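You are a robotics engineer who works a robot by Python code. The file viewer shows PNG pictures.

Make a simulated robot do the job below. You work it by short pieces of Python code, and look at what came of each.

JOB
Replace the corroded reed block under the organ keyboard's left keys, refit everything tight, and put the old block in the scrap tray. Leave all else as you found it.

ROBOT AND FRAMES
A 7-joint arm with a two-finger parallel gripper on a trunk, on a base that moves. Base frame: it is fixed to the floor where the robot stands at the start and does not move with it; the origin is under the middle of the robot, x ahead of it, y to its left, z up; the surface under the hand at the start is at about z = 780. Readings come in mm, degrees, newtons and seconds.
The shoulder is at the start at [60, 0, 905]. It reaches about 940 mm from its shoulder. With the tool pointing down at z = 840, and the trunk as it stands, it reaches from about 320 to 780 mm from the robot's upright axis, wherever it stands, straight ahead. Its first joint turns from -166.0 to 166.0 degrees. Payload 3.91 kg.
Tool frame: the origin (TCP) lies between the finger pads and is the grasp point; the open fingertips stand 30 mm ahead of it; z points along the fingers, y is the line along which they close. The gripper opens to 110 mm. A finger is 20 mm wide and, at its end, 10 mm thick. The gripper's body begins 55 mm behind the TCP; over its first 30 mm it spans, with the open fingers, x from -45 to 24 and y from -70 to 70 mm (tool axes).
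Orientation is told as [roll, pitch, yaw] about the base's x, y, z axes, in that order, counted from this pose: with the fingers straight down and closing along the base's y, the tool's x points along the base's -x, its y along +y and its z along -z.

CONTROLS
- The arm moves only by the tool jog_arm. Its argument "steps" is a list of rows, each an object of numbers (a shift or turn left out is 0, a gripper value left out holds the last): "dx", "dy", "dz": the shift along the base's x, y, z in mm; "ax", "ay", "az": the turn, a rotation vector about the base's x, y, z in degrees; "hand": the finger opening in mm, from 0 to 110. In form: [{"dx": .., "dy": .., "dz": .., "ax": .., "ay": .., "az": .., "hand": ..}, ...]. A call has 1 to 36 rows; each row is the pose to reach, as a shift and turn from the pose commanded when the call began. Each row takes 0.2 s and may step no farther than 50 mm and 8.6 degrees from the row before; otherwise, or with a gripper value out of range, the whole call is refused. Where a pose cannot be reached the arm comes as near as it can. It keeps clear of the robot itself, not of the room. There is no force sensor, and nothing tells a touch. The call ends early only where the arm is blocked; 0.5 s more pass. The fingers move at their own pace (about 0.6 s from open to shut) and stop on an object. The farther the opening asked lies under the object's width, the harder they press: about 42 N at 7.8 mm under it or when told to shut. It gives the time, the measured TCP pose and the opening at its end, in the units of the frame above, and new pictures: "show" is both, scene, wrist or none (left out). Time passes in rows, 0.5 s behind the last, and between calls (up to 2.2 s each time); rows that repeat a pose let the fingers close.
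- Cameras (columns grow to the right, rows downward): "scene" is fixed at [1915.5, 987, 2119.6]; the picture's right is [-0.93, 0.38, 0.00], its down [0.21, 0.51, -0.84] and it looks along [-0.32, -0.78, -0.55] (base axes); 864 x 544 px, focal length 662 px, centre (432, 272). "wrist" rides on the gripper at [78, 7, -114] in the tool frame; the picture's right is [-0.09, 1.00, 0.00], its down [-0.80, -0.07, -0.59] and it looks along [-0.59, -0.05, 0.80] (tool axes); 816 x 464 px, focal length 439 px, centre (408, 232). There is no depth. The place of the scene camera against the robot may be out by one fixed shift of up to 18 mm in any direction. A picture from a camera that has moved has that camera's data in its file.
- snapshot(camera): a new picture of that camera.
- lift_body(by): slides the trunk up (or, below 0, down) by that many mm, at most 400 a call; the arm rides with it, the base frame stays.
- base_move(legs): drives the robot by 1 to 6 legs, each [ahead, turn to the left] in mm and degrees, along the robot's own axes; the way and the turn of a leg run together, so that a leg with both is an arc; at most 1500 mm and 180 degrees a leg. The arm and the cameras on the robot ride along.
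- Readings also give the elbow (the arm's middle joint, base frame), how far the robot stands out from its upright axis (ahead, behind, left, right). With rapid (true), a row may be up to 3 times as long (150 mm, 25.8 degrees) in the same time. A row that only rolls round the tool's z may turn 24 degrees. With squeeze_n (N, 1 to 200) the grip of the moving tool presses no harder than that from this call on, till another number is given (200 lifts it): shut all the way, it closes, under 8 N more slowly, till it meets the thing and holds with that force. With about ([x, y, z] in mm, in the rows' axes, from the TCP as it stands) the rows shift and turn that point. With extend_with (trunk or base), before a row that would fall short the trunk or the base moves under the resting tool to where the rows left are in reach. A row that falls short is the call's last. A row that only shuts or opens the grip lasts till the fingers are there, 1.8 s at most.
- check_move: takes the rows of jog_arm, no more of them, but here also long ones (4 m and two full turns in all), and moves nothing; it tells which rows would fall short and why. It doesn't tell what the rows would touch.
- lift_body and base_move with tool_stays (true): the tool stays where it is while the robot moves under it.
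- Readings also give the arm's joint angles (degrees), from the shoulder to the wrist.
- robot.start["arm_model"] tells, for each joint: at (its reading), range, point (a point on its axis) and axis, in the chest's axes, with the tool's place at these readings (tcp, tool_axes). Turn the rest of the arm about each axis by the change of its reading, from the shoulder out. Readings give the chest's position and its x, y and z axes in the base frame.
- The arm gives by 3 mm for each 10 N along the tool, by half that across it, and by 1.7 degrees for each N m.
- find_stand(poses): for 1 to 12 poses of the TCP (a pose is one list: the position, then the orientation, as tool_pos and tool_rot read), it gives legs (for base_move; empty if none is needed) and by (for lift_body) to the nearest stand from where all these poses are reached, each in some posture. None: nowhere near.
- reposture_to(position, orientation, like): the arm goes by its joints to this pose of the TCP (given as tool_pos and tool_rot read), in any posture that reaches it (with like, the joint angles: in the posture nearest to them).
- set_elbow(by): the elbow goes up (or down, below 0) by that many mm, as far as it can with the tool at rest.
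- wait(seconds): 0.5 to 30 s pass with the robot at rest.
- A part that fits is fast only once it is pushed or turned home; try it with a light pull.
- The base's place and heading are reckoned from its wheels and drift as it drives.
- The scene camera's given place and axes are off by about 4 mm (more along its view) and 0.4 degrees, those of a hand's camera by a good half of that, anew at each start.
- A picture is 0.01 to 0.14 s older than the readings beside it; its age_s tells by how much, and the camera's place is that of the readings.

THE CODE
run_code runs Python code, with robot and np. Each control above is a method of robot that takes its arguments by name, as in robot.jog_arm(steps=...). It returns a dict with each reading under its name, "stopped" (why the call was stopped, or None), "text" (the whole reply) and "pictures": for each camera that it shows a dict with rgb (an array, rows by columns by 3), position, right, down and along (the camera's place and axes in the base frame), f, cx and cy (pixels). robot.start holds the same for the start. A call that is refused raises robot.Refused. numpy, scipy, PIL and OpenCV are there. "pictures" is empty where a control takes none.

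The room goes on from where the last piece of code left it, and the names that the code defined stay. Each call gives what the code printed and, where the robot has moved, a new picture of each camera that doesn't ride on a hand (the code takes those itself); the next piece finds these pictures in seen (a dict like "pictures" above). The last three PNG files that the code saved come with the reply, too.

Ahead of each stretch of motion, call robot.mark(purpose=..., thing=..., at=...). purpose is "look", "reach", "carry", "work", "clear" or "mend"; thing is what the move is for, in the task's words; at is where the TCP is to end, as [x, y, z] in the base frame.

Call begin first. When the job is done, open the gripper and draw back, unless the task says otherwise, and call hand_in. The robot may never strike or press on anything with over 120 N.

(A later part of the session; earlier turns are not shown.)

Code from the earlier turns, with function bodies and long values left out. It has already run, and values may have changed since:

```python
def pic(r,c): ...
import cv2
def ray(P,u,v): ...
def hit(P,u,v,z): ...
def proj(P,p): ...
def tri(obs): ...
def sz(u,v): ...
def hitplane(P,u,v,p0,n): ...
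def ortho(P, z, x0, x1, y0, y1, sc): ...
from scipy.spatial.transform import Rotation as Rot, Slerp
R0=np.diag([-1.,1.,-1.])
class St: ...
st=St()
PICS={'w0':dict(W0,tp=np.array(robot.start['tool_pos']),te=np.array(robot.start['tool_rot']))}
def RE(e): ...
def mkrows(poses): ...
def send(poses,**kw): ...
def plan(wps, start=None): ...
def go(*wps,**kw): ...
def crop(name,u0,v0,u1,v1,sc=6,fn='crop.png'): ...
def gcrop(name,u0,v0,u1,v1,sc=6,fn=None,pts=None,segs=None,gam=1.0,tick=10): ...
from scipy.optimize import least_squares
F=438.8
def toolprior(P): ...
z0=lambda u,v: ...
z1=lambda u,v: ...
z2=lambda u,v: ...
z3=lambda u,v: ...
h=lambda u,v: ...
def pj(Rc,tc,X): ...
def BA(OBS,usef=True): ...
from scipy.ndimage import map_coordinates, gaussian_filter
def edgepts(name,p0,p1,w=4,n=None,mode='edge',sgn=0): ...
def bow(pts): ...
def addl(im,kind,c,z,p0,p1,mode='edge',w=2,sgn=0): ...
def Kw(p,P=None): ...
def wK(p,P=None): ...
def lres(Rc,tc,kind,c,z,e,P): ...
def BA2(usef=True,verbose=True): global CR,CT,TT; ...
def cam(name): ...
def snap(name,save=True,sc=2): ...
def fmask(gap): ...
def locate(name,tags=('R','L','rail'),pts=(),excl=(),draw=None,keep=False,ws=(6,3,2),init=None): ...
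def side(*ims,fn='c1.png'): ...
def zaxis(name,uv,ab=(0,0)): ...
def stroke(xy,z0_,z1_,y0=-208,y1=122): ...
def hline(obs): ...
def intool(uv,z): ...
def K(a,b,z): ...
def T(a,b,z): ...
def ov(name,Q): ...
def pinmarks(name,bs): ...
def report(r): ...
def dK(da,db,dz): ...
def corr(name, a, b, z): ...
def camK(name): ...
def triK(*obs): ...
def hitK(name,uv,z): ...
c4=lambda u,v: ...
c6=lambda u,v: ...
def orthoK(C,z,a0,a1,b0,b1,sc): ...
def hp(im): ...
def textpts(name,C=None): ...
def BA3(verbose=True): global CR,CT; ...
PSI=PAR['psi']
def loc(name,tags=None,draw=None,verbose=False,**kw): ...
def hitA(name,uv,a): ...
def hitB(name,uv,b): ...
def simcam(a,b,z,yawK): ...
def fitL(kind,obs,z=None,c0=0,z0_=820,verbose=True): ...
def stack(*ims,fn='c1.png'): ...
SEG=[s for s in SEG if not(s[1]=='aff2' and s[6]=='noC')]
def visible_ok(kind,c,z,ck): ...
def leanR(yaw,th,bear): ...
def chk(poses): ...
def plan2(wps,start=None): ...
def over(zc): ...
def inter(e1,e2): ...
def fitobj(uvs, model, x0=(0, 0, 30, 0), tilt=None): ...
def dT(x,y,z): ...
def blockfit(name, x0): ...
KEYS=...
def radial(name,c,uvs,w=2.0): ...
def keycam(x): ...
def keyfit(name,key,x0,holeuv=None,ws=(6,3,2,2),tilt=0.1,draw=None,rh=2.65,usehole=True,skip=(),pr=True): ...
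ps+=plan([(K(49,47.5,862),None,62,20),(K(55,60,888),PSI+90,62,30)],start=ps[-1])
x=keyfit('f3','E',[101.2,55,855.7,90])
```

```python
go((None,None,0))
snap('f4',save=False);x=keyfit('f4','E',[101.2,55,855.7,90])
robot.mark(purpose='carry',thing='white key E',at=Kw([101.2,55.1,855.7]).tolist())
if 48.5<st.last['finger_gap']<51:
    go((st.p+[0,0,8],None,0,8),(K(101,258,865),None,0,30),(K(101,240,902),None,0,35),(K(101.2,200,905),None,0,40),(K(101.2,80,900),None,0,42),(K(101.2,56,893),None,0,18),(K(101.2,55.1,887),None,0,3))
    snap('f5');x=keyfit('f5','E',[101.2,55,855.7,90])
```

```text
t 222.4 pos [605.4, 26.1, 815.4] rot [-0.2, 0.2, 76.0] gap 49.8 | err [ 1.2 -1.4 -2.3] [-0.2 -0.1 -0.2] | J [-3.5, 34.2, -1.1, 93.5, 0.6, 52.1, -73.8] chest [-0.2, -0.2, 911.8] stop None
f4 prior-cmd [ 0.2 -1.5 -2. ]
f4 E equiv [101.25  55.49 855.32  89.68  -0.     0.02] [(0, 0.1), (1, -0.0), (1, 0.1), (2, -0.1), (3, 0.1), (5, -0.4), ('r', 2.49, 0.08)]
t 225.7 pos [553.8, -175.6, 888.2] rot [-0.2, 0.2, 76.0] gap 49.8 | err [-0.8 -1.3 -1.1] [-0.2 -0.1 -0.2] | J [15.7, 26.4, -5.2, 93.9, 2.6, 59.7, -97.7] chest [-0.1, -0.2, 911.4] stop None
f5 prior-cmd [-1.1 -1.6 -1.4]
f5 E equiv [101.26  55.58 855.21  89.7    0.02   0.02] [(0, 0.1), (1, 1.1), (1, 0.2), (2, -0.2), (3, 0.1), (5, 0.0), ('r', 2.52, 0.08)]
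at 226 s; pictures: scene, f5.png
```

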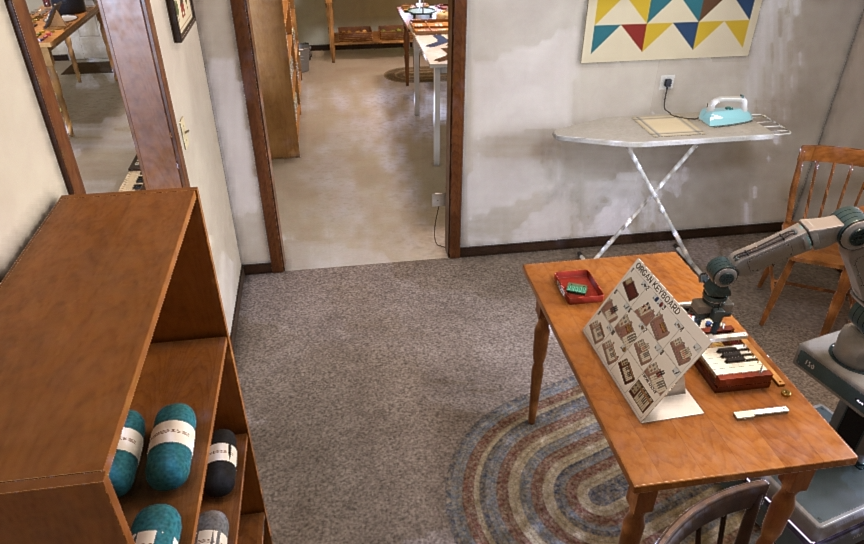

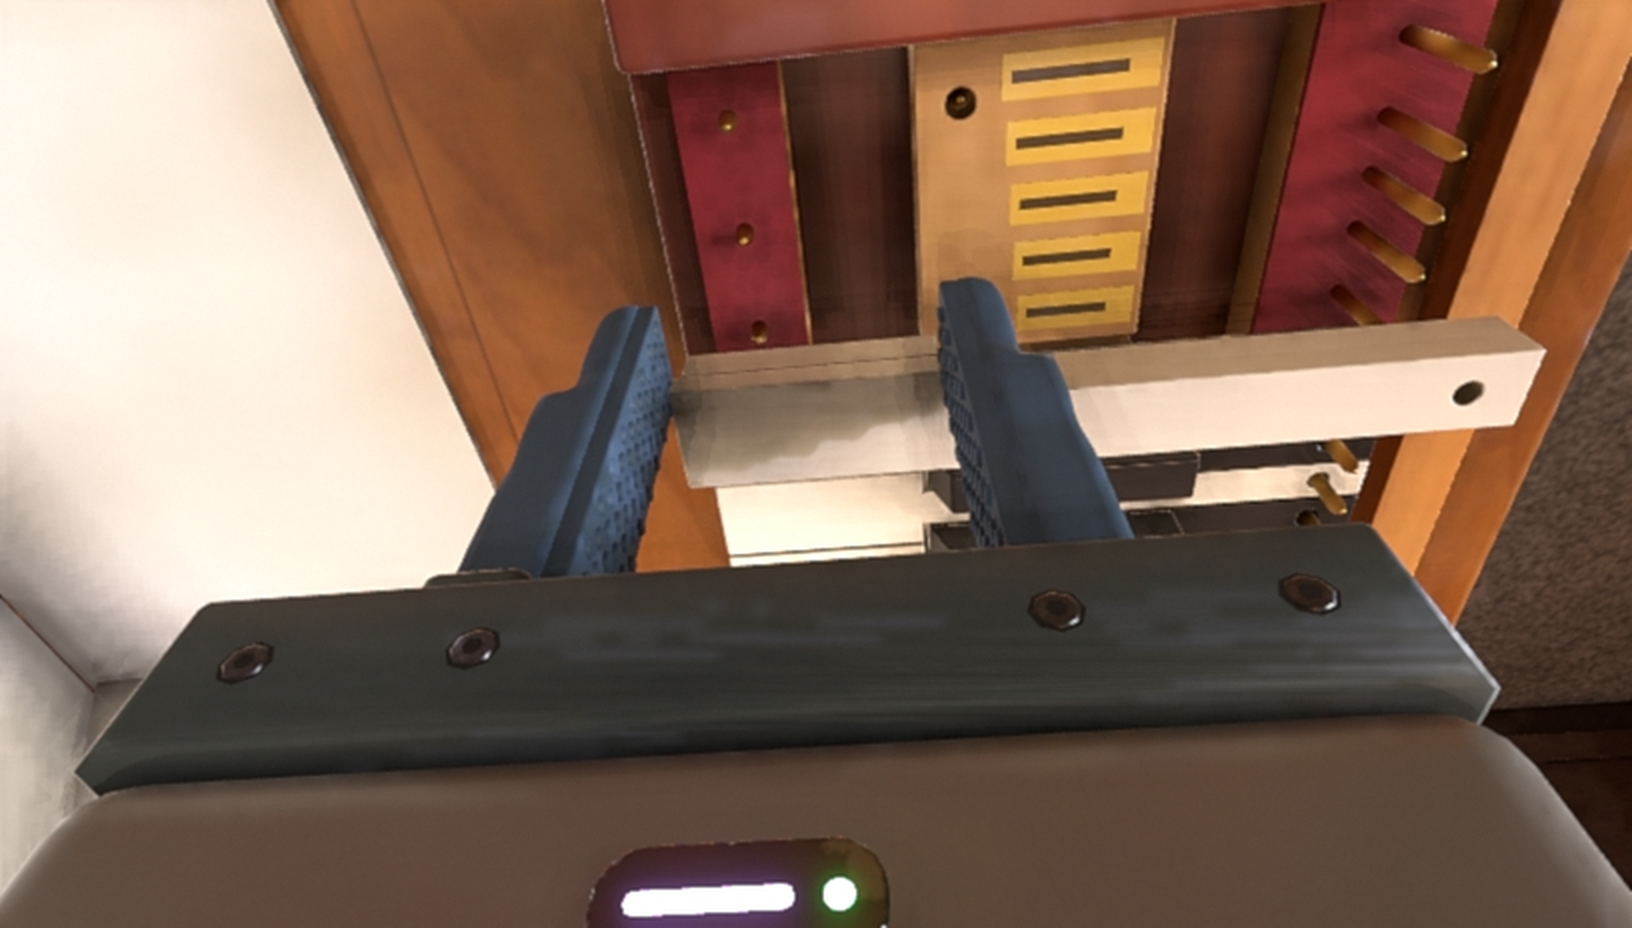

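```python
def keymask(key,x,grow=5):
    M=KEYS[key];P=np.array([p[:2] for sg in M['segs'] for p in sg],float)
    lo,hi=P.min(0),P.max(0);lo[0]=-31;hi[0]=M.get('a1',126.5)
    Q=np.array([[a,b,z] for a in(lo[0],hi[0]) for b in(lo[1],hi[1]) for z in(818.3,M.get('ztop',M['z']))])
    Rc,tc=keycam(x);uv=pj(Rc,tc,Q);uv=np.vstack([uv+[i*grow,j*grow] for i in(-1,1) for j in(-1,1)])
    return [cv2.convexHull(np.float32(uv))[:,0]]
xE=keyfit('f4','E',[101.2,55,855.7,90]);XE=keymask('E',xE)
print(SEG)
p=loc('f5',excl=XE,verbose=True,draw='c1.png')
PB=[20.9,35.8,47.65,59.5,74.3]
def pinov(name,box,sc=6,fn='c2.png',extra=None):
    p,R=TT[name];Rc,tc=R@CR,p+R@CT
    segs=[pj(Rc,tc,Kw([[-20,b,818.3],[-20,b,844]])) for b in PB]+[pj(Rc,tc,Kw([[111.5,b,818.3],[111.5,b,823]])) for b in (24.05,47.65,71.2)]
    return gcrop(name,*box,sc,fn,segs=segs+(extra or []),gam=0.8)
pinov('f5',(620,0,790,220))
```

```text
f4 E equiv [101.25  55.49 855.32  89.68  -0.     0.02] [(0, 0.1), (1, -0.0), (1, 0.1), (2, -0.1), (3, 0.1), (5, -0.4), ('r', 2.49, 0.08)]
[('b', 'af', 'zw', 86, 198, 'edge', 'R'), ('a', 'g3', 'zw', 14, 122, 'dark', 'E'), ('a', 'g7', 'zw', 14, 122, 'dark', 'R'), ('a', 'g4', 'zw', 90, 122, 'dark', 'R'), ('a', 'g5', 'zw', 90, 122, 'dark', 'R'), ('a', 'g6', 'zw', 90, 122, 'dark', 'R'), ('a', 'bpl', 'zp', -23, 15, 'edge', 'R'), ('a', 'bpl', 'zp', 40, 62, 'edge', 'R'), ('b', 'apf', 'zp', -89, -20, 'edge', 'R'), ('b', 'apb', 'zp', -89, -20, 'edge', 'R'), ('a', 'bco', 'zc', 20, 128, 'edge', 'R'), ('b', 'abf', 'zb', -92, -22, 'edge', 'R'), ('b', 'arf', 'zr', 18, 194, 'edge', 'rail'), ('b', 'arb', 'zr', 18, 194, 'edge', 'rail'), ('b', 'ab', 'zw', 85, 96, 'edge', 'R'), ('b', 'ab', 'zw', 165, 198, 'edge', 'R'), ('b', 'aseam', 'zt', -330, -125, 'dark', 'T'), ('b', 'aseam', 'zt', 250, 480, 'dark',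 'T'), ('b', 'akf', 'zk', 102, 110, 'edge', 'R'), ('b', 'akf', 'zk', 125.5, 133.5, 'edge', 'R'), ('b', 'akf', 'zk', 149, 157, 'edge', 'R'), ('a', 'kF', 'zk', 18, 66, 'edge', 'R'), ('a', 'kG', 'zk', 18, 66, 'edge', 'R'), ('a', 'kA', 'zk', 18, 66, 'edge', 'R'), ('b', 'af', 'zw', 14, 34, 'edge', 'C'), ('b', 'af', 'zw', 61, 81, 'edge', 'E'), ('b', 'ab', 'zw', 14, 28, 'edge', 'C'), ('b', 'ab', 'zw', 68, 81, 'edge', 'E'), ('a', 'g3', 'zw', -28, 14, 'dark', 'E'), ('a', 'bFr', 'zw', -28, 8, 'edge', 'R'), ('a', 'bci', 'zci', 20, 124, 'edge', 'noC'), ('b', 'acf', 'zci', -8, 8, 'edge', 'R'), ('b', 'afb', 'zf', 36, 58, 'edge', 'F'), ('b', 'aff1', 'zf', 42, 56, 'edge', 'F'), ('b', 'aff2', 'zf', 42, 56, 'edge', 'F'), ('a', 'bC0', 'zw', -28, 122, 'edge', 'C'), ('a', 'bCh', 'zw', 79, 123, 'edge', 'C'), ('a', 'bCt', 'zw', -8, 72, 'edge', 'C'), ('a', 'bFl', 'zw', -28, 70, 'edge', 'noE'), ('a', 'bFh', 'zw', 80, 122, 'edge', 'noE'), ('b', 'afb', 'zf', 60, 80, 'edge', 'noE'), ('b', 'aff1', 'zf', 58, 80, 'edge', 'noE'), ('b', 'aff2', 'zf', 58, 80, 'edge', 'noE'), ('b', 'afb', 'zf', 20, 35, 'edge', 'noC'), ('b', 'aff1', 'zf', 20, 40, 'edge', 'noC')]
f5 K [ 99.51  54.72 887.57] tilt [-0.08  0.23] yawK 89.77 |  vs prior [ 0.05 -0.34 -0.32 -0.02  0.13 -0.04] sd [0.2  0.14 0.21] | vs cmd [-1.04 -1.96 -1.73] txt 0
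    [('af', 0.2), ('bci', 0.1), ('acf', 0.1), ('afb', 0.0), ('aff1', -0.2), ('aff2', 0.1), ('afb', -0.1), ('aff1', -0.3), ('aff2', 0.2), ('afb', 0.1), ('aff1', -0.1)]
at 226 s; pictures: c1.png, c2.png
```

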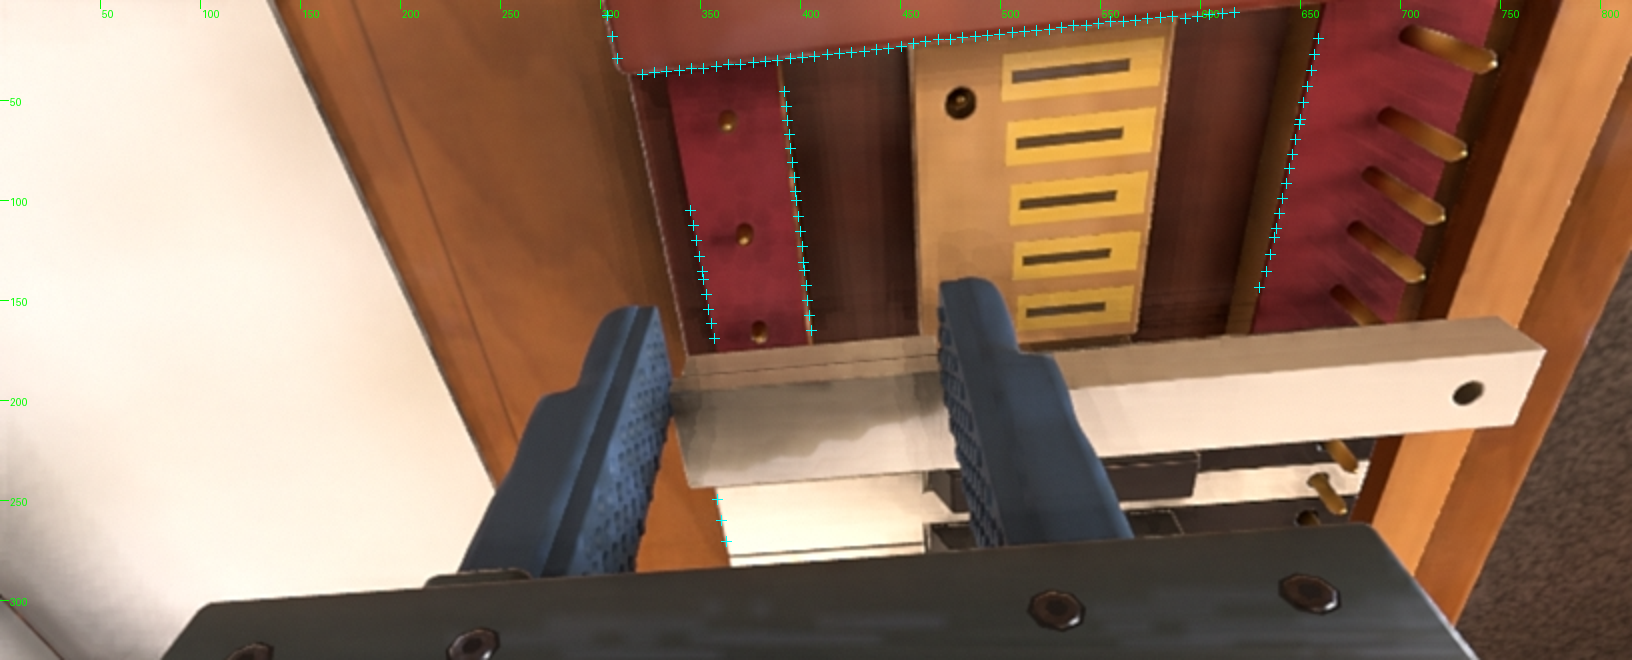

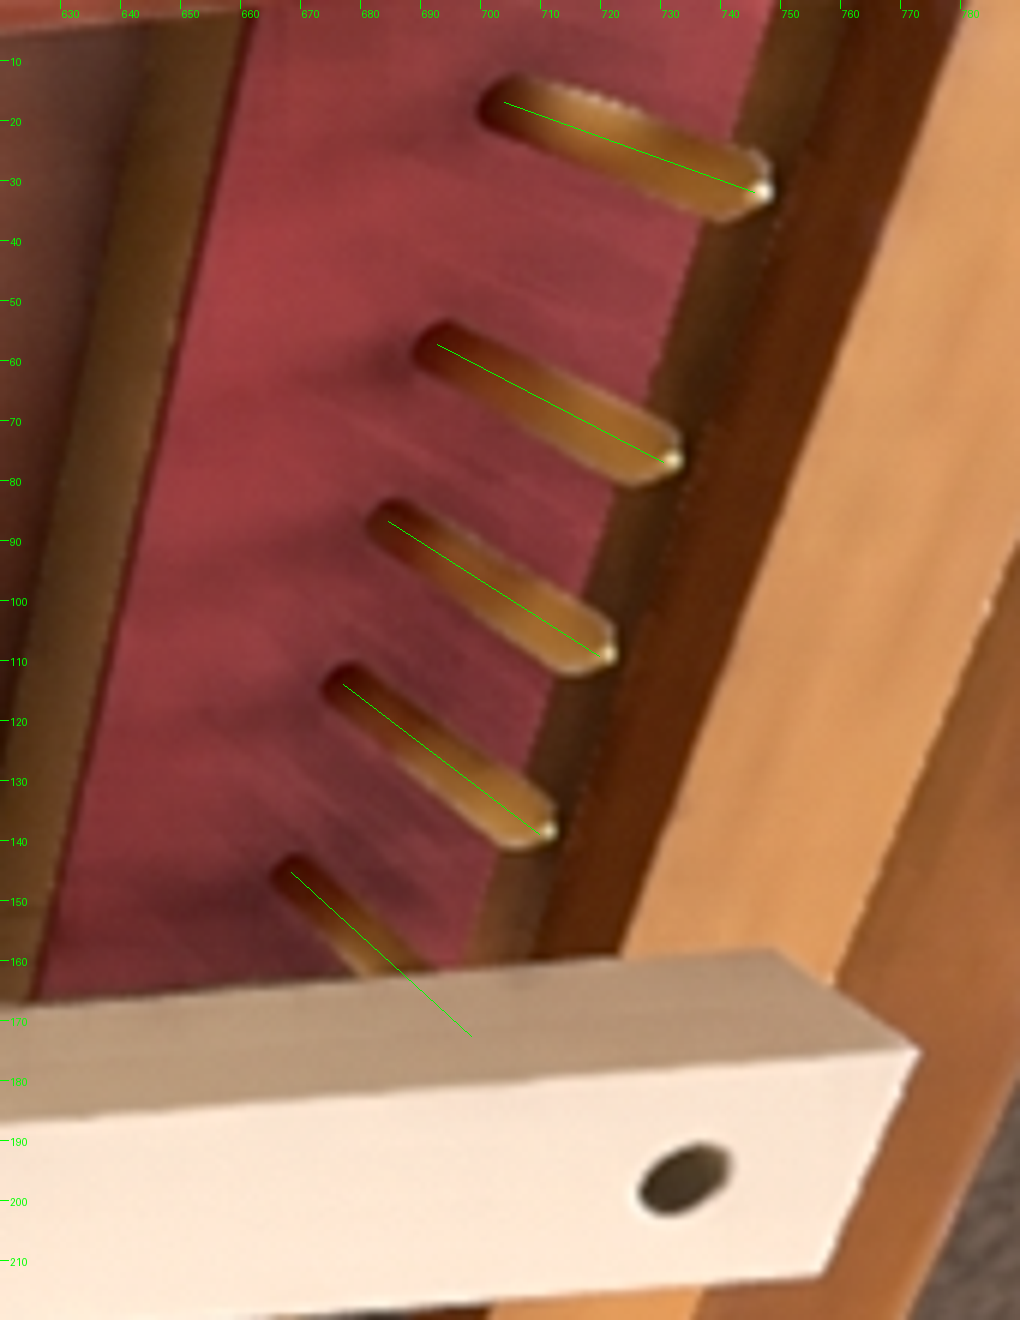

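```python
def keyerr(name,key,x,pr=True):
    # where the held key's hole (bottom) and front are, against their seated places
    p,R=TT[name];Re=Rot.from_euler('xyz',[x[4],x[5],x[3]],degrees=True).as_matrix()@R0
    hb=KEYS[key]['hole'][1];Q=np.array([[-20,hb,818.3],[111.5,hb,818.3]])
    W=wK((Q-x[:3])@Re@R.T+p);d=W-Q
    if pr: print(key,'rear err',d[0].round(2),'front err',d[1].round(2),'yaw err',round(np.degrees((d[1,1]-d[0,1])/131.5),2))
    return d
d=keyerr('f5','E',xE)
go((st.p+dK(-d[0,0],-(d[0,1]+d[1,1])/2,-4),None,0,2.5))
snap('f6');loc('f6',excl=XE);d=keyerr('f6','E',xE)
pinov('f6',(620,0,790,220))
```

```text
E rear err [-1.72 -1.09 32.01] front err [-1.72 -0.88 32.2 ] yaw err 0.09
t 226.4 pos [556.0, -175.9, 883.2] rot [-0.2, 0.2, 76.0] gap 49.8 | err [-0.5 -2.2 -2.1] [-0.2 -0.1 -0.2] | J [15.6, 27.0, -5.1, 93.5, 2.6, 59.5, -97.5] chest [0.0, -0.2, 911.4] stop None
f6 prior-cmd [ 0.2 -1.5 -2.2]
f6 K [102.19  56.34 883.83] tilt [-0.15  0.2 ] yawK 89.71 |  vs prior [-0.19 -0.1   0.71 -0.05  0.05 -0.06] sd [0.18 0.14 0.22] | vs cmd [ 0.05 -1.58 -1.47] txt 0
E rear err [ 1.03  0.66 28.15] front err [ 1.03  0.74 28.48] yaw err 0.03
at 226 s; pictures: scene, f6.png, c2.png
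```

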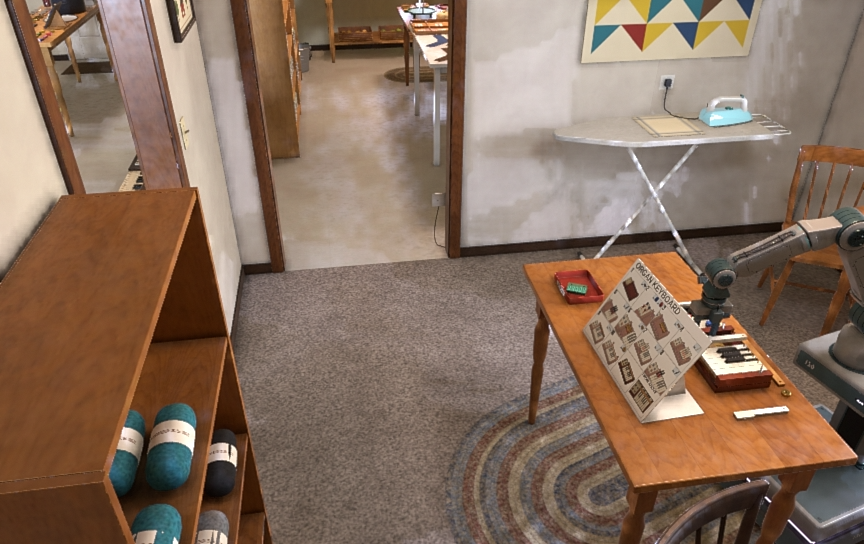

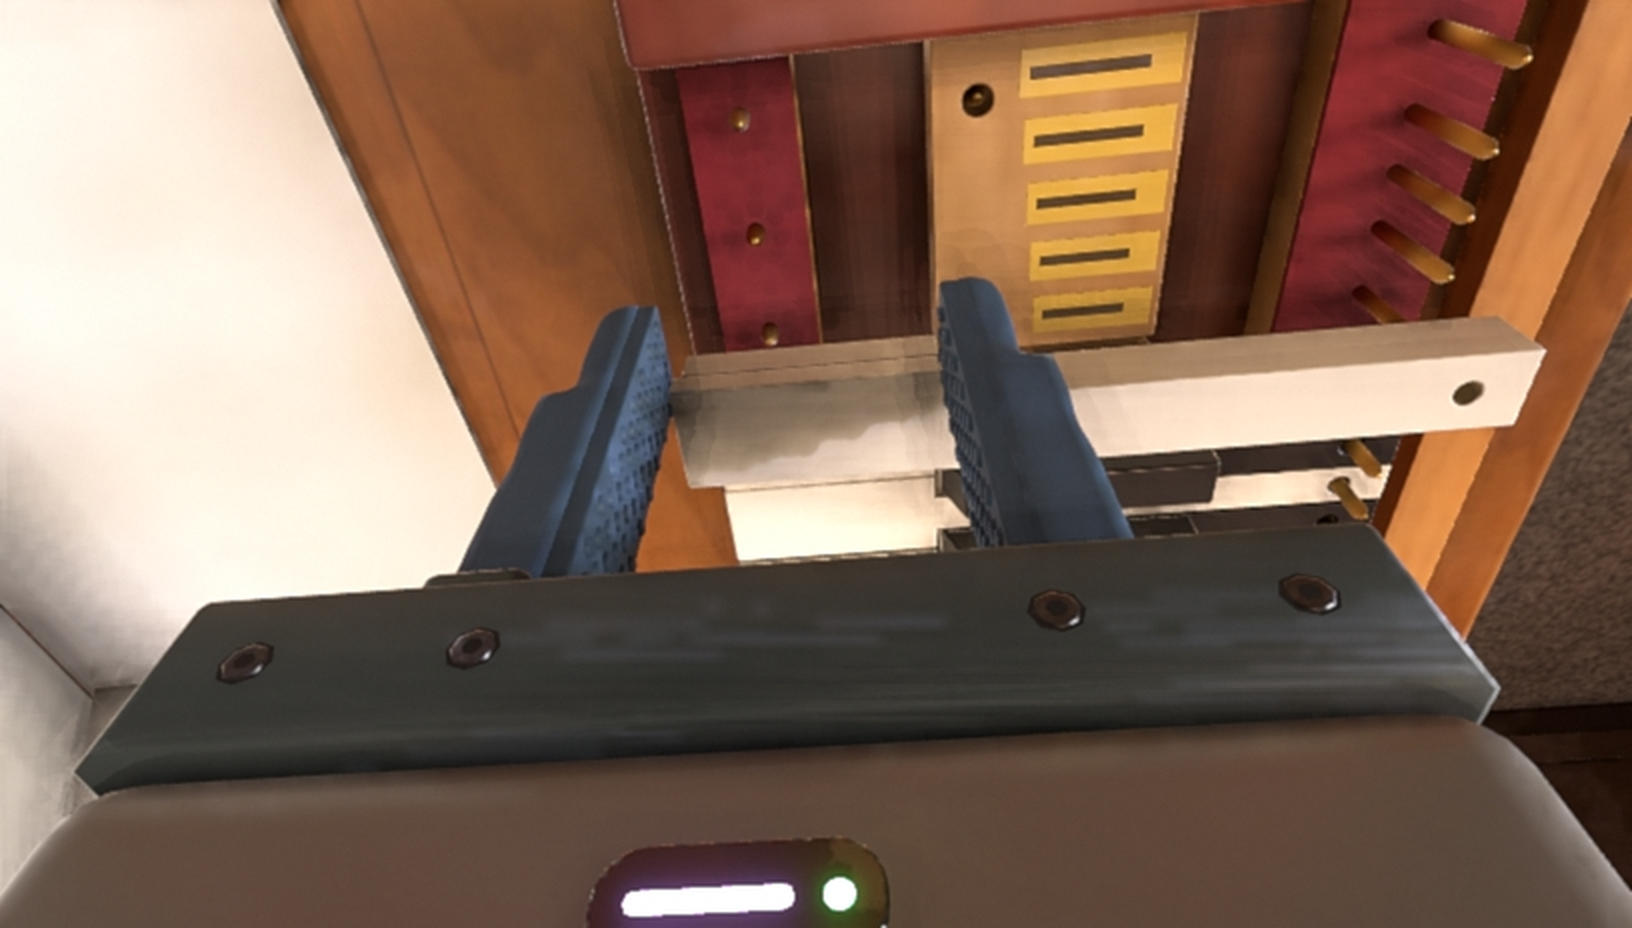

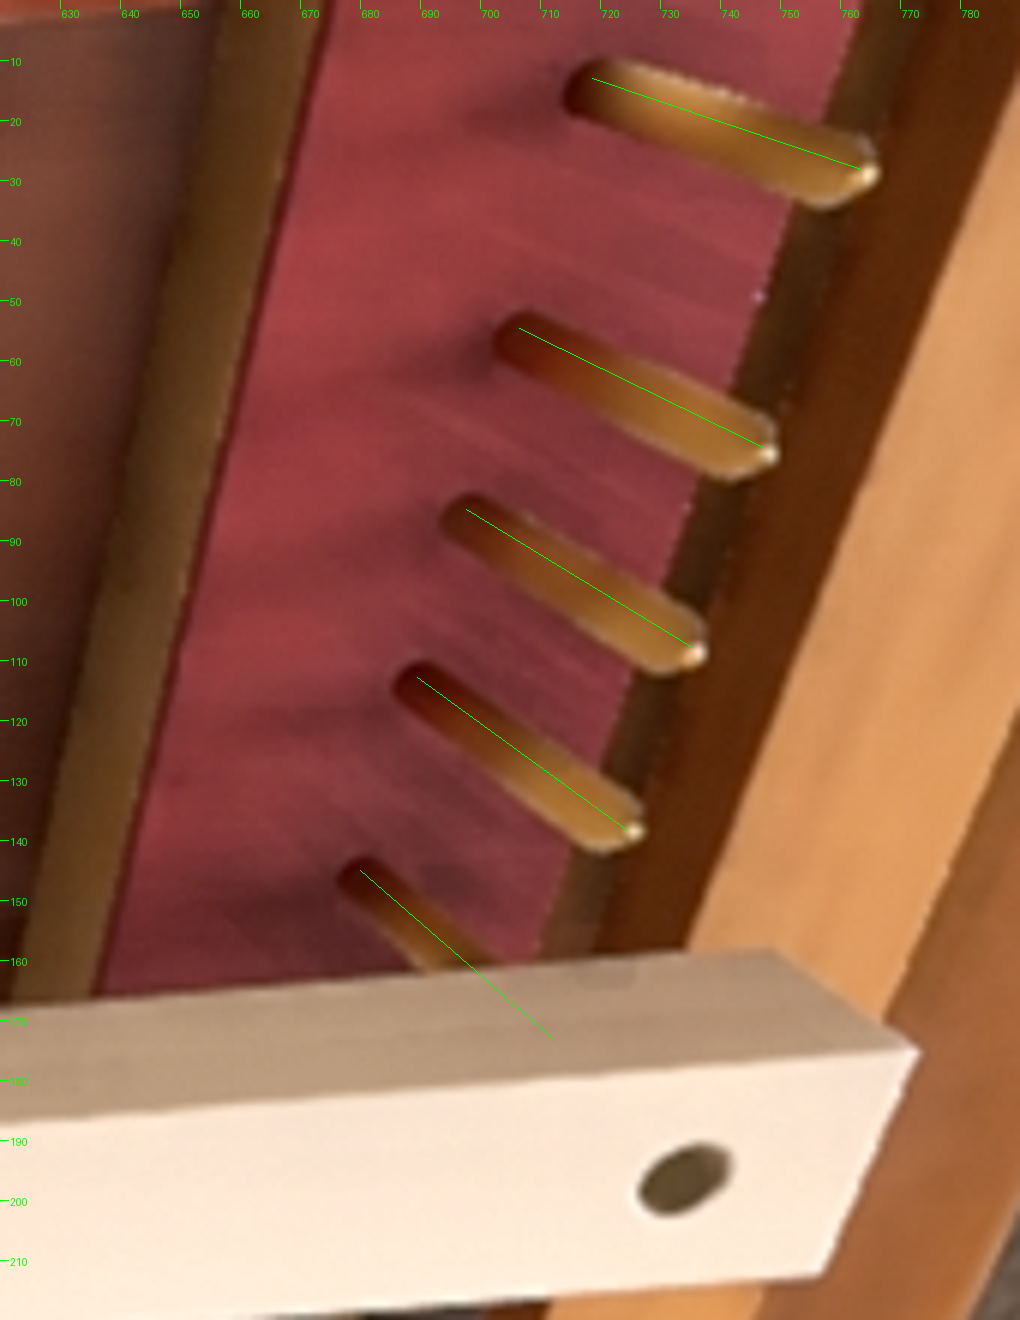

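```python
p0=st.p.copy()
go((p0+dK(-0.8,-0.5,-1.5),None,0,3),(p0+dK(-0.8,-0.5,-11),None,0,3.2))
snap('f7');loc('f7',excl=XE);x=keyfit('f7','E',xE[:4]);d=keyerr('f7','E',x)
```

```text
t 227.5 pos [556.8, -174.7, 871.7] rot [-0.2, 0.2, 76.1] gap 49.8 | err [ 1.2 -0.7 -2.6] [-0.2 -0.1 -0.1] | J [15.6, 27.6, -5.0, 94.6, 2.6, 57.7, -97.5] chest [-0.2, -0.2, 911.4] stop None
f7 prior-cmd [ 0.4 -0.2 -2.3]
f7 K [101.1   56.51 872.15] tilt [-0.15  0.2 ] yawK 89.81 |  vs prior [-0.49 -0.66  0.19 -0.02  0.08 -0.03] sd [0.11 0.12 0.15] | vs cmd [-0.07 -0.87 -2.15] txt 0
f7 E equiv [101.3   55.71 855.26  89.76   0.01   0.02] [(0, 0.1), (1, 0.0), (1, 0.1), (2, -0.2), (3, 0.2), (5, -0.0), ('r', 2.49, 0.07)]
E rear err [-0.11  0.58 16.51] front err [-0.11  0.69 16.86] yaw err 0.05
at 228 s; pictures: scene, f7.png
```

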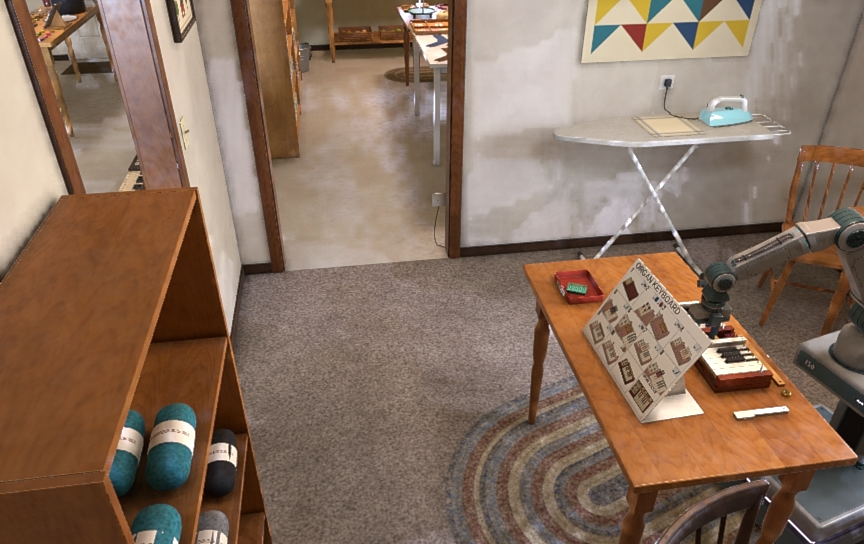

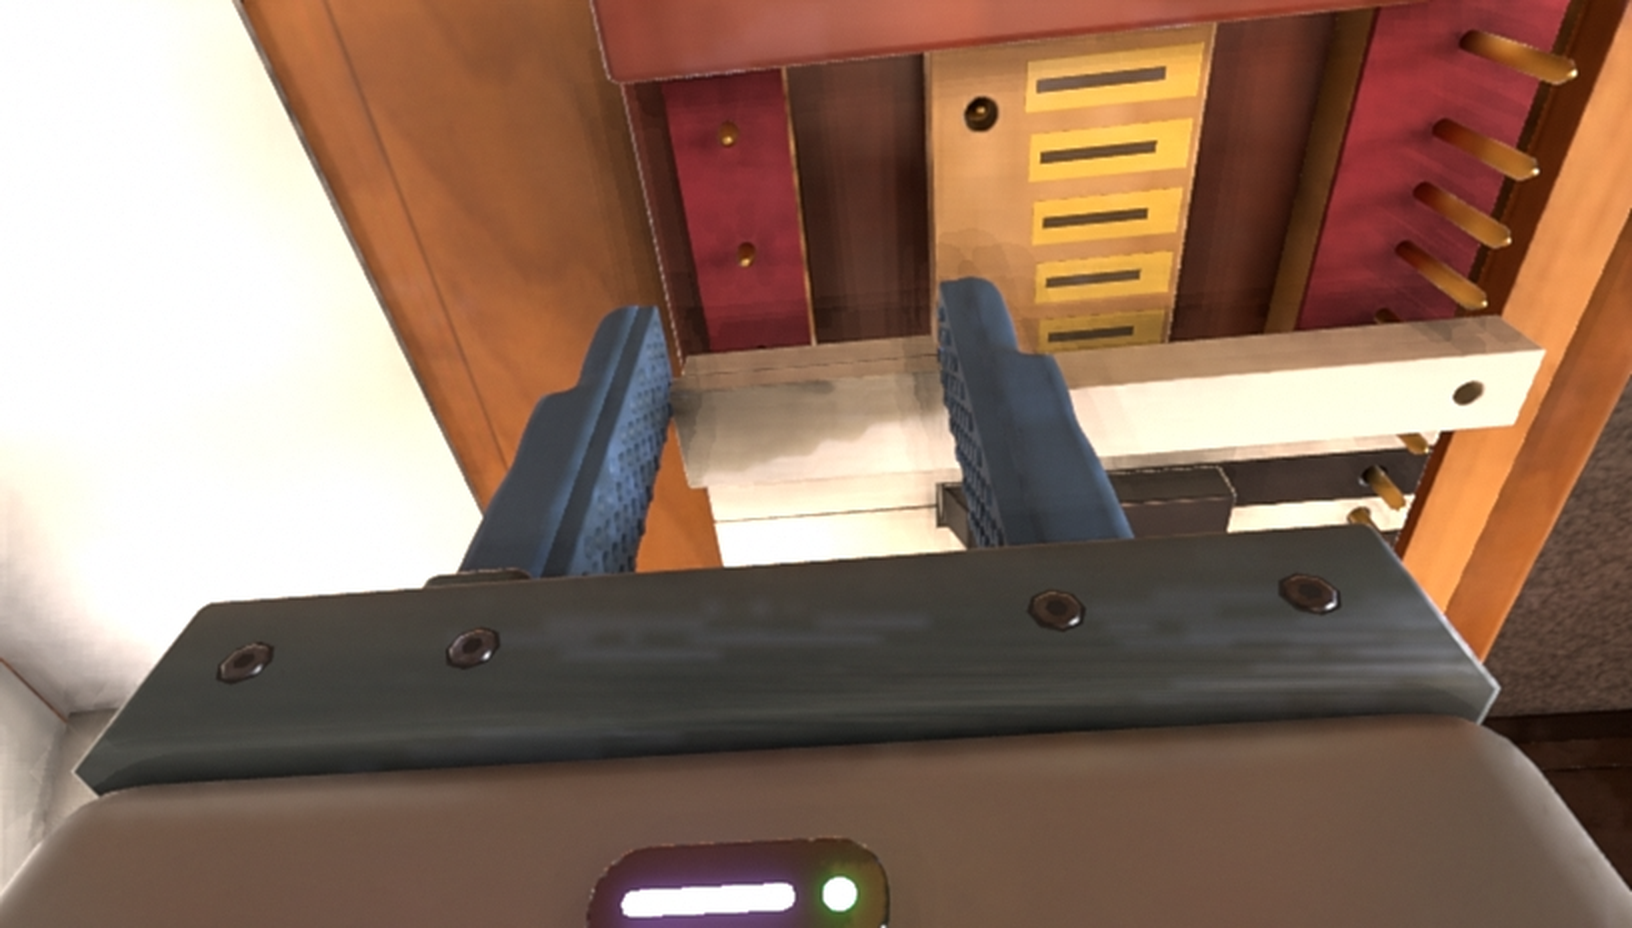

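```python
p0=st.p.copy()
go((p0+dK(0,-0.8,-1.5),None,0,3),(p0+dK(0,-0.8,-9.5),None,0,3))
snap('f8');loc('f8',excl=XE);x=keyfit('f8','E',xE[:4]);d=keyerr('f8','E',x)
```

```text
t 228.6 pos [556.5, -174.7, 861.3] rot [-0.2, 0.2, 76.0] gap 49.8 | err [ 1.1  0.1 -3.5] [-0.2 -0.1 -0.2] | J [15.8, 28.2, -4.9, 95.5, 2.7, 56.2, -97.7] chest [-0.1, -0.3, 911.4] stop None
f8 prior-cmd [ 0.5 -0.  -3.2]
f8 K [100.52  55.5  861.99] tilt [-0.07  0.17] yawK 89.76 |  vs prior [-1.21 -0.9   0.41  0.06  0.12 -0.01] sd [0.13 0.1  0.21] | vs cmd [-0.69 -0.93 -2.81] txt 0
f8 E equiv [101.34  55.72 855.26  89.77   0.01  -0.01] [(0, 0.1), (1, -0.0), (1, -0.1), (2, -0.3), (3, -0.0), (5, -0.5), ('r', 2.64, 0.39)]
E rear err [-0.76 -0.32  6.5 ] front err [-0.76 -0.34  6.69] yaw err -0.01
at 229 s; pictures: scene, f8.png
```

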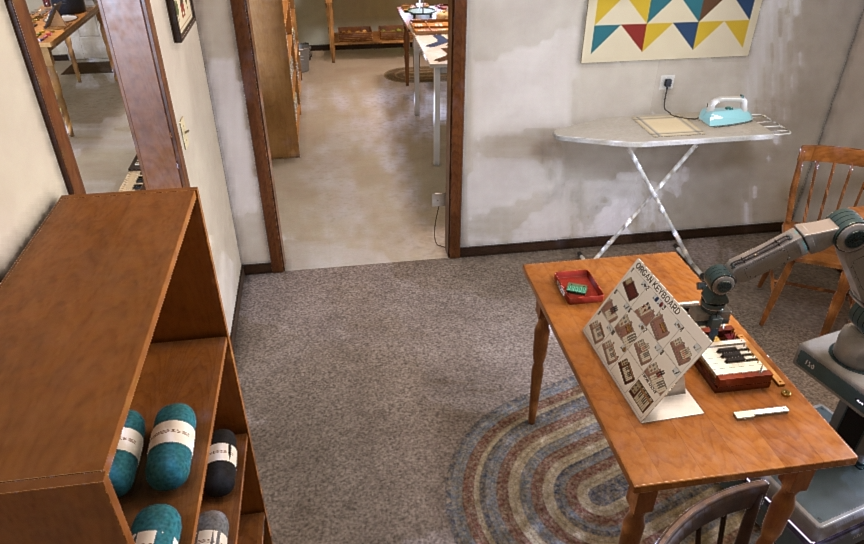

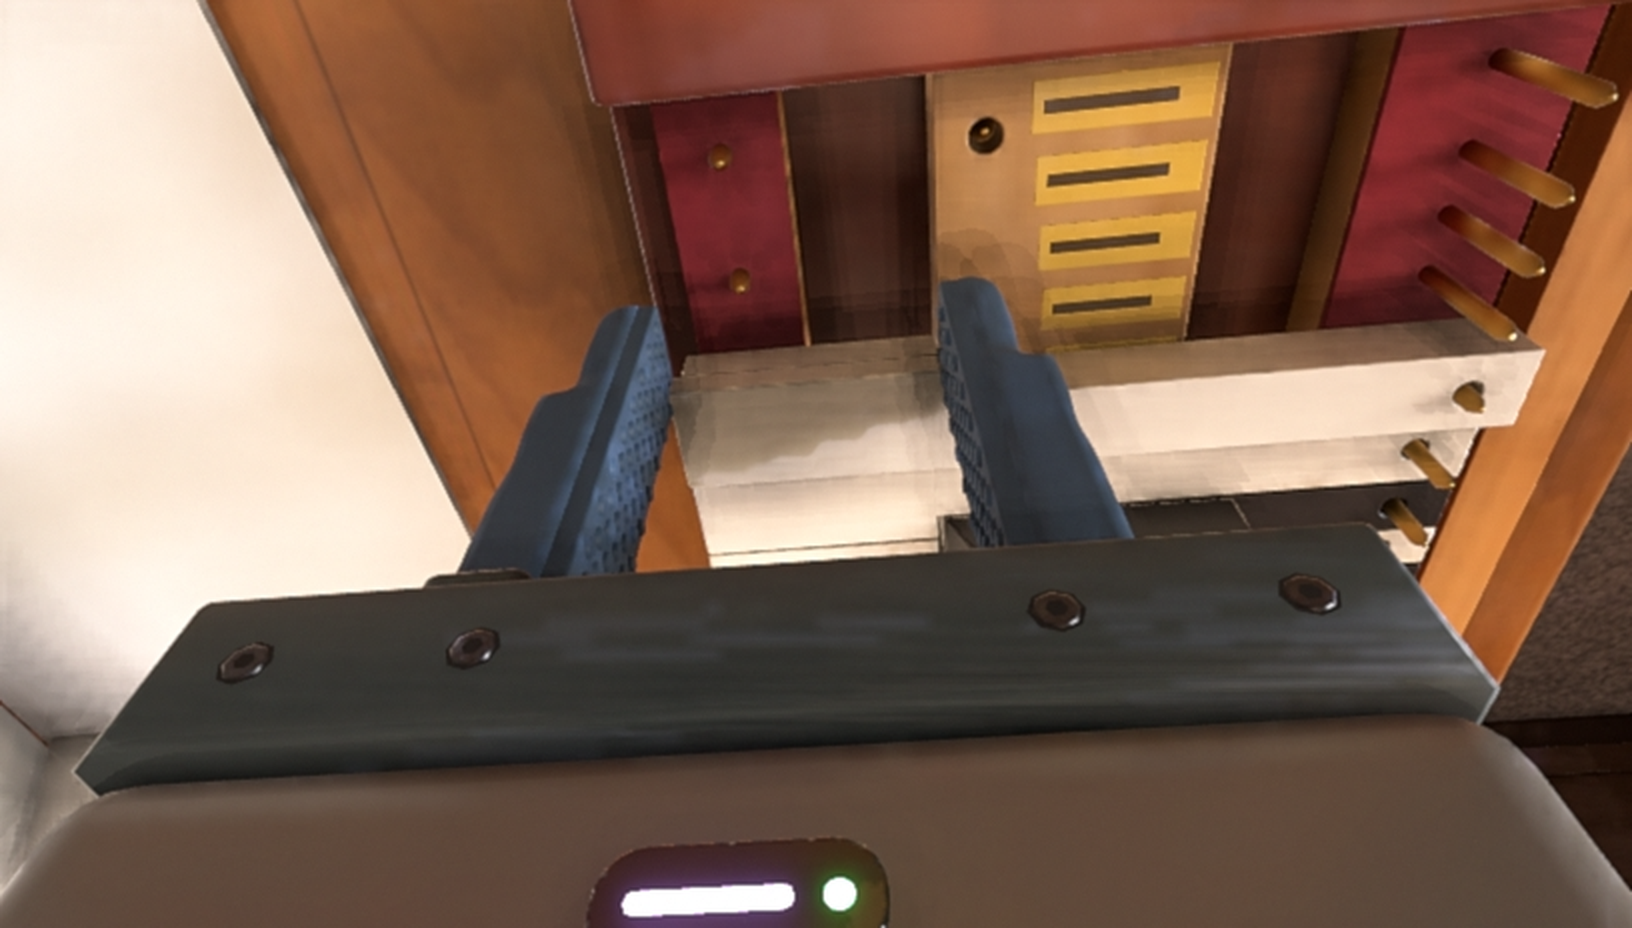

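```python
robot.mark(purpose='work',thing='white key E',at=Kw([101.2,55.7,855]).tolist())
p0=st.p.copy()
go((p0+dK(0.5,0.2,-3),None,0,3.1),(p0+dK(0.5,0.2,-8.5),None,0,3))
snap('f9');loc('f9',excl=XE);x=keyfit('f9','E',xE[:4],usehole=False);d=keyerr('f9','E',x)
stack(gcrop('f9',300,130,800,290,3),gcrop('e4',300,130,800,290,3),fn='c1.png')
```

```text
t 229.4 pos [557.5, -175.8, 856.3] rot [-0.1, 0.2, 76.1] gap 49.8 | err [ 1.6 -1.1  0. ] [-0.2 -0.  -0.1] | J [15.9, 28.9, -4.8, 95.5, 2.7, 55.6, -97.7] chest [-0.5, -0.1, 911.4] stop None
f9 prior-cmd [ 1.3 -0.6 -0.6]
f9 K [101.88  55.75 855.73] tilt [-0.03  0.09] yawK 89.83 |  vs prior [-1.12 -0.45  0.04  0.1   0.03 -0.  ] sd [0.11 0.09 0.2 ] | vs cmd [ 0.17 -1.09 -0.57] txt 0
f9 E equiv [101.21  55.47 855.48  89.71  -0.01  -0.01] [(0, 0.1), (1, -0.1), (1, 1.7), (2, -0.0), (3, -0.0), (5, -0.2)]
E rear err [ 0.64 -0.04  0.19] front err [0.64 0.24 0.23] yaw err 0.13
at 229 s; pictures: scene, f9.png, c1.png
```

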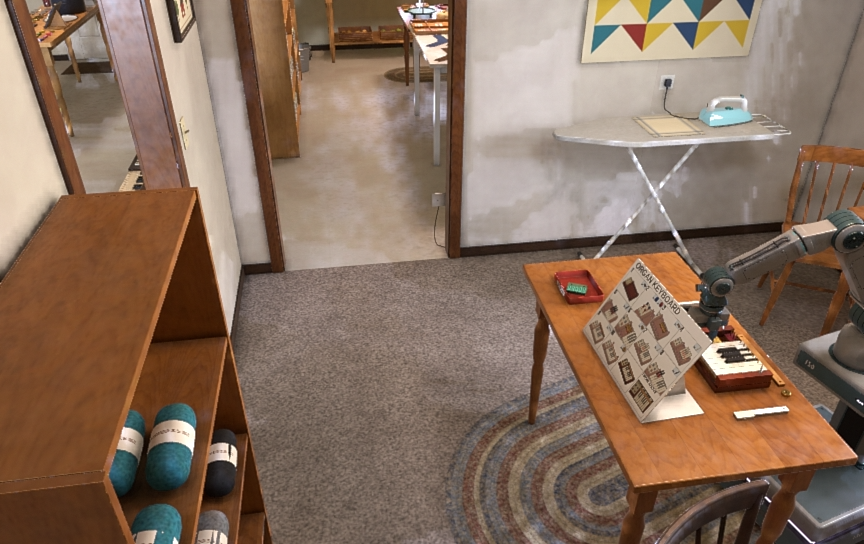

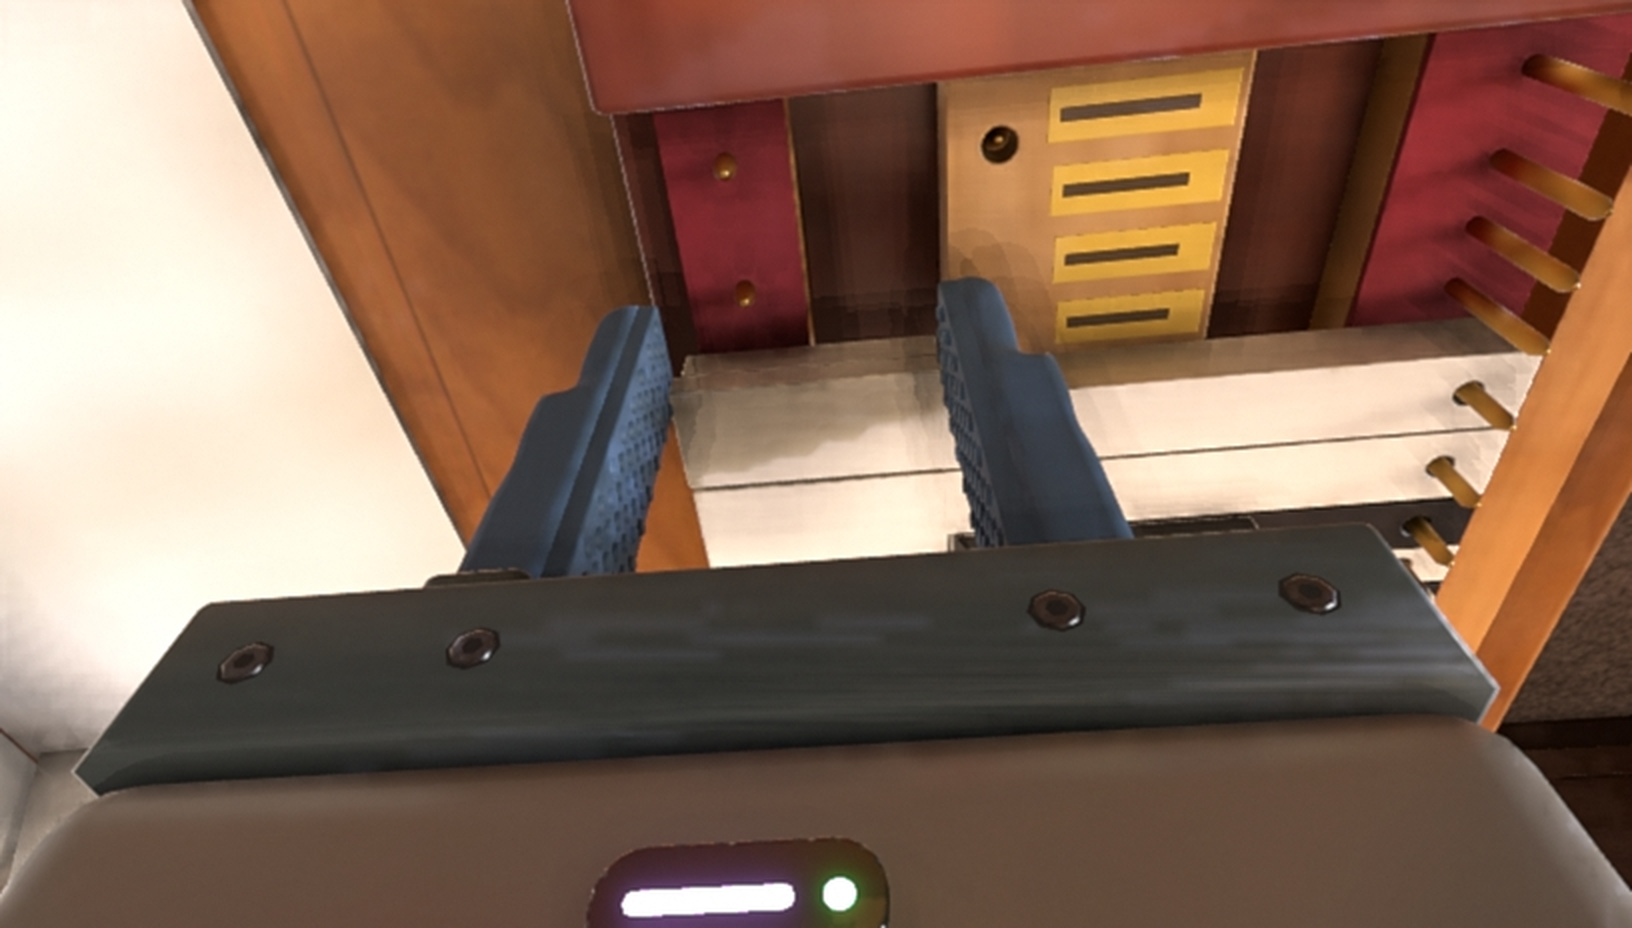

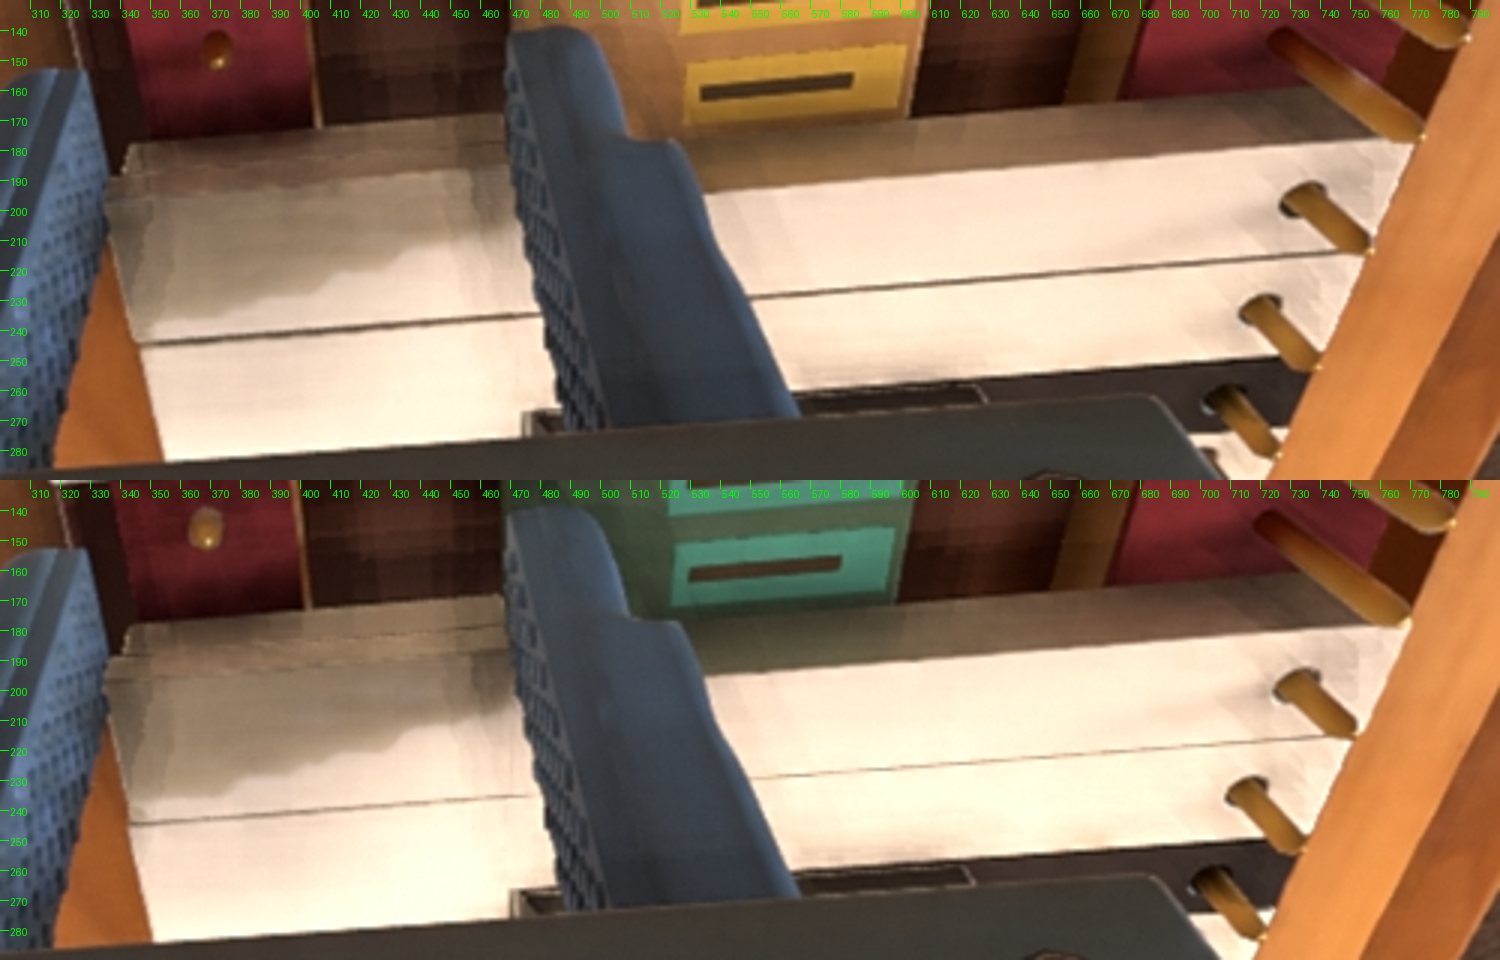

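```python
robot.mark(purpose='clear',thing='white key E',at=Kw([101,60,886]).tolist())
p0=st.p.copy()
go((p0+dK(-0.3,-0.3,1.5),None,60,3),(None,None,60),(p0+dK(-0.3,-2.5,12),None,60,15),(K(101,60,886),None,62,25))
snap('f10')
robot.mark(purpose='reach',thing='white key C',at=Kw([99.9,339.7,816.4]).tolist())
go((K(100,250,886),PSI+90,62,48),(K(99.9,325,862),None,62,42),(K(99.9,340,838),None,62,18),(K(99.9,340.5,829),None,62,4.5))
snap('f11')
x=keyfit('f11','C',[101.15,40.6,868.5,90])
```

```text
t 230.8 pos [555.5, -169.5, 886.1] rot [-0.3, 0.1, 75.9] gap 61.6 | err [-0.1 -0.  -2.2] [-0.2 -0.3 -0.3] | J [15.3, 26.4, -4.7, 94.1, 2.3, 59.4, -96.7] chest [-0.2, -0.2, 911.4] stop None
f10 prior-cmd [-0.1  0.4 -2.3]
t 234.1 pos [621.8, 100.1, 829.6] rot [-0.3, 0.1, 75.9] gap 61.6 | err [ 0.4 -3.1 -1.7] [-0.2 -0.3 -0.3] | J [-9.1, 37.7, -0.4, 85.4, 1.0, 57.1, -67.8] chest [-7.3, 10.7, 912.4] stop None
f11 prior-cmd [-0.1 -2.5 -1.5]
f11 C equiv [ 99.53  41.18 868.87  89.97  -0.01   0.01] [(0, -0.1), (1, -0.1), (2, 0.1), (3, -0.3), (4, 0.1), (5, 0.0), ('r', 2.54, 0.07)]
at 234 s; pictures: scene, f10.png, f11.png
```

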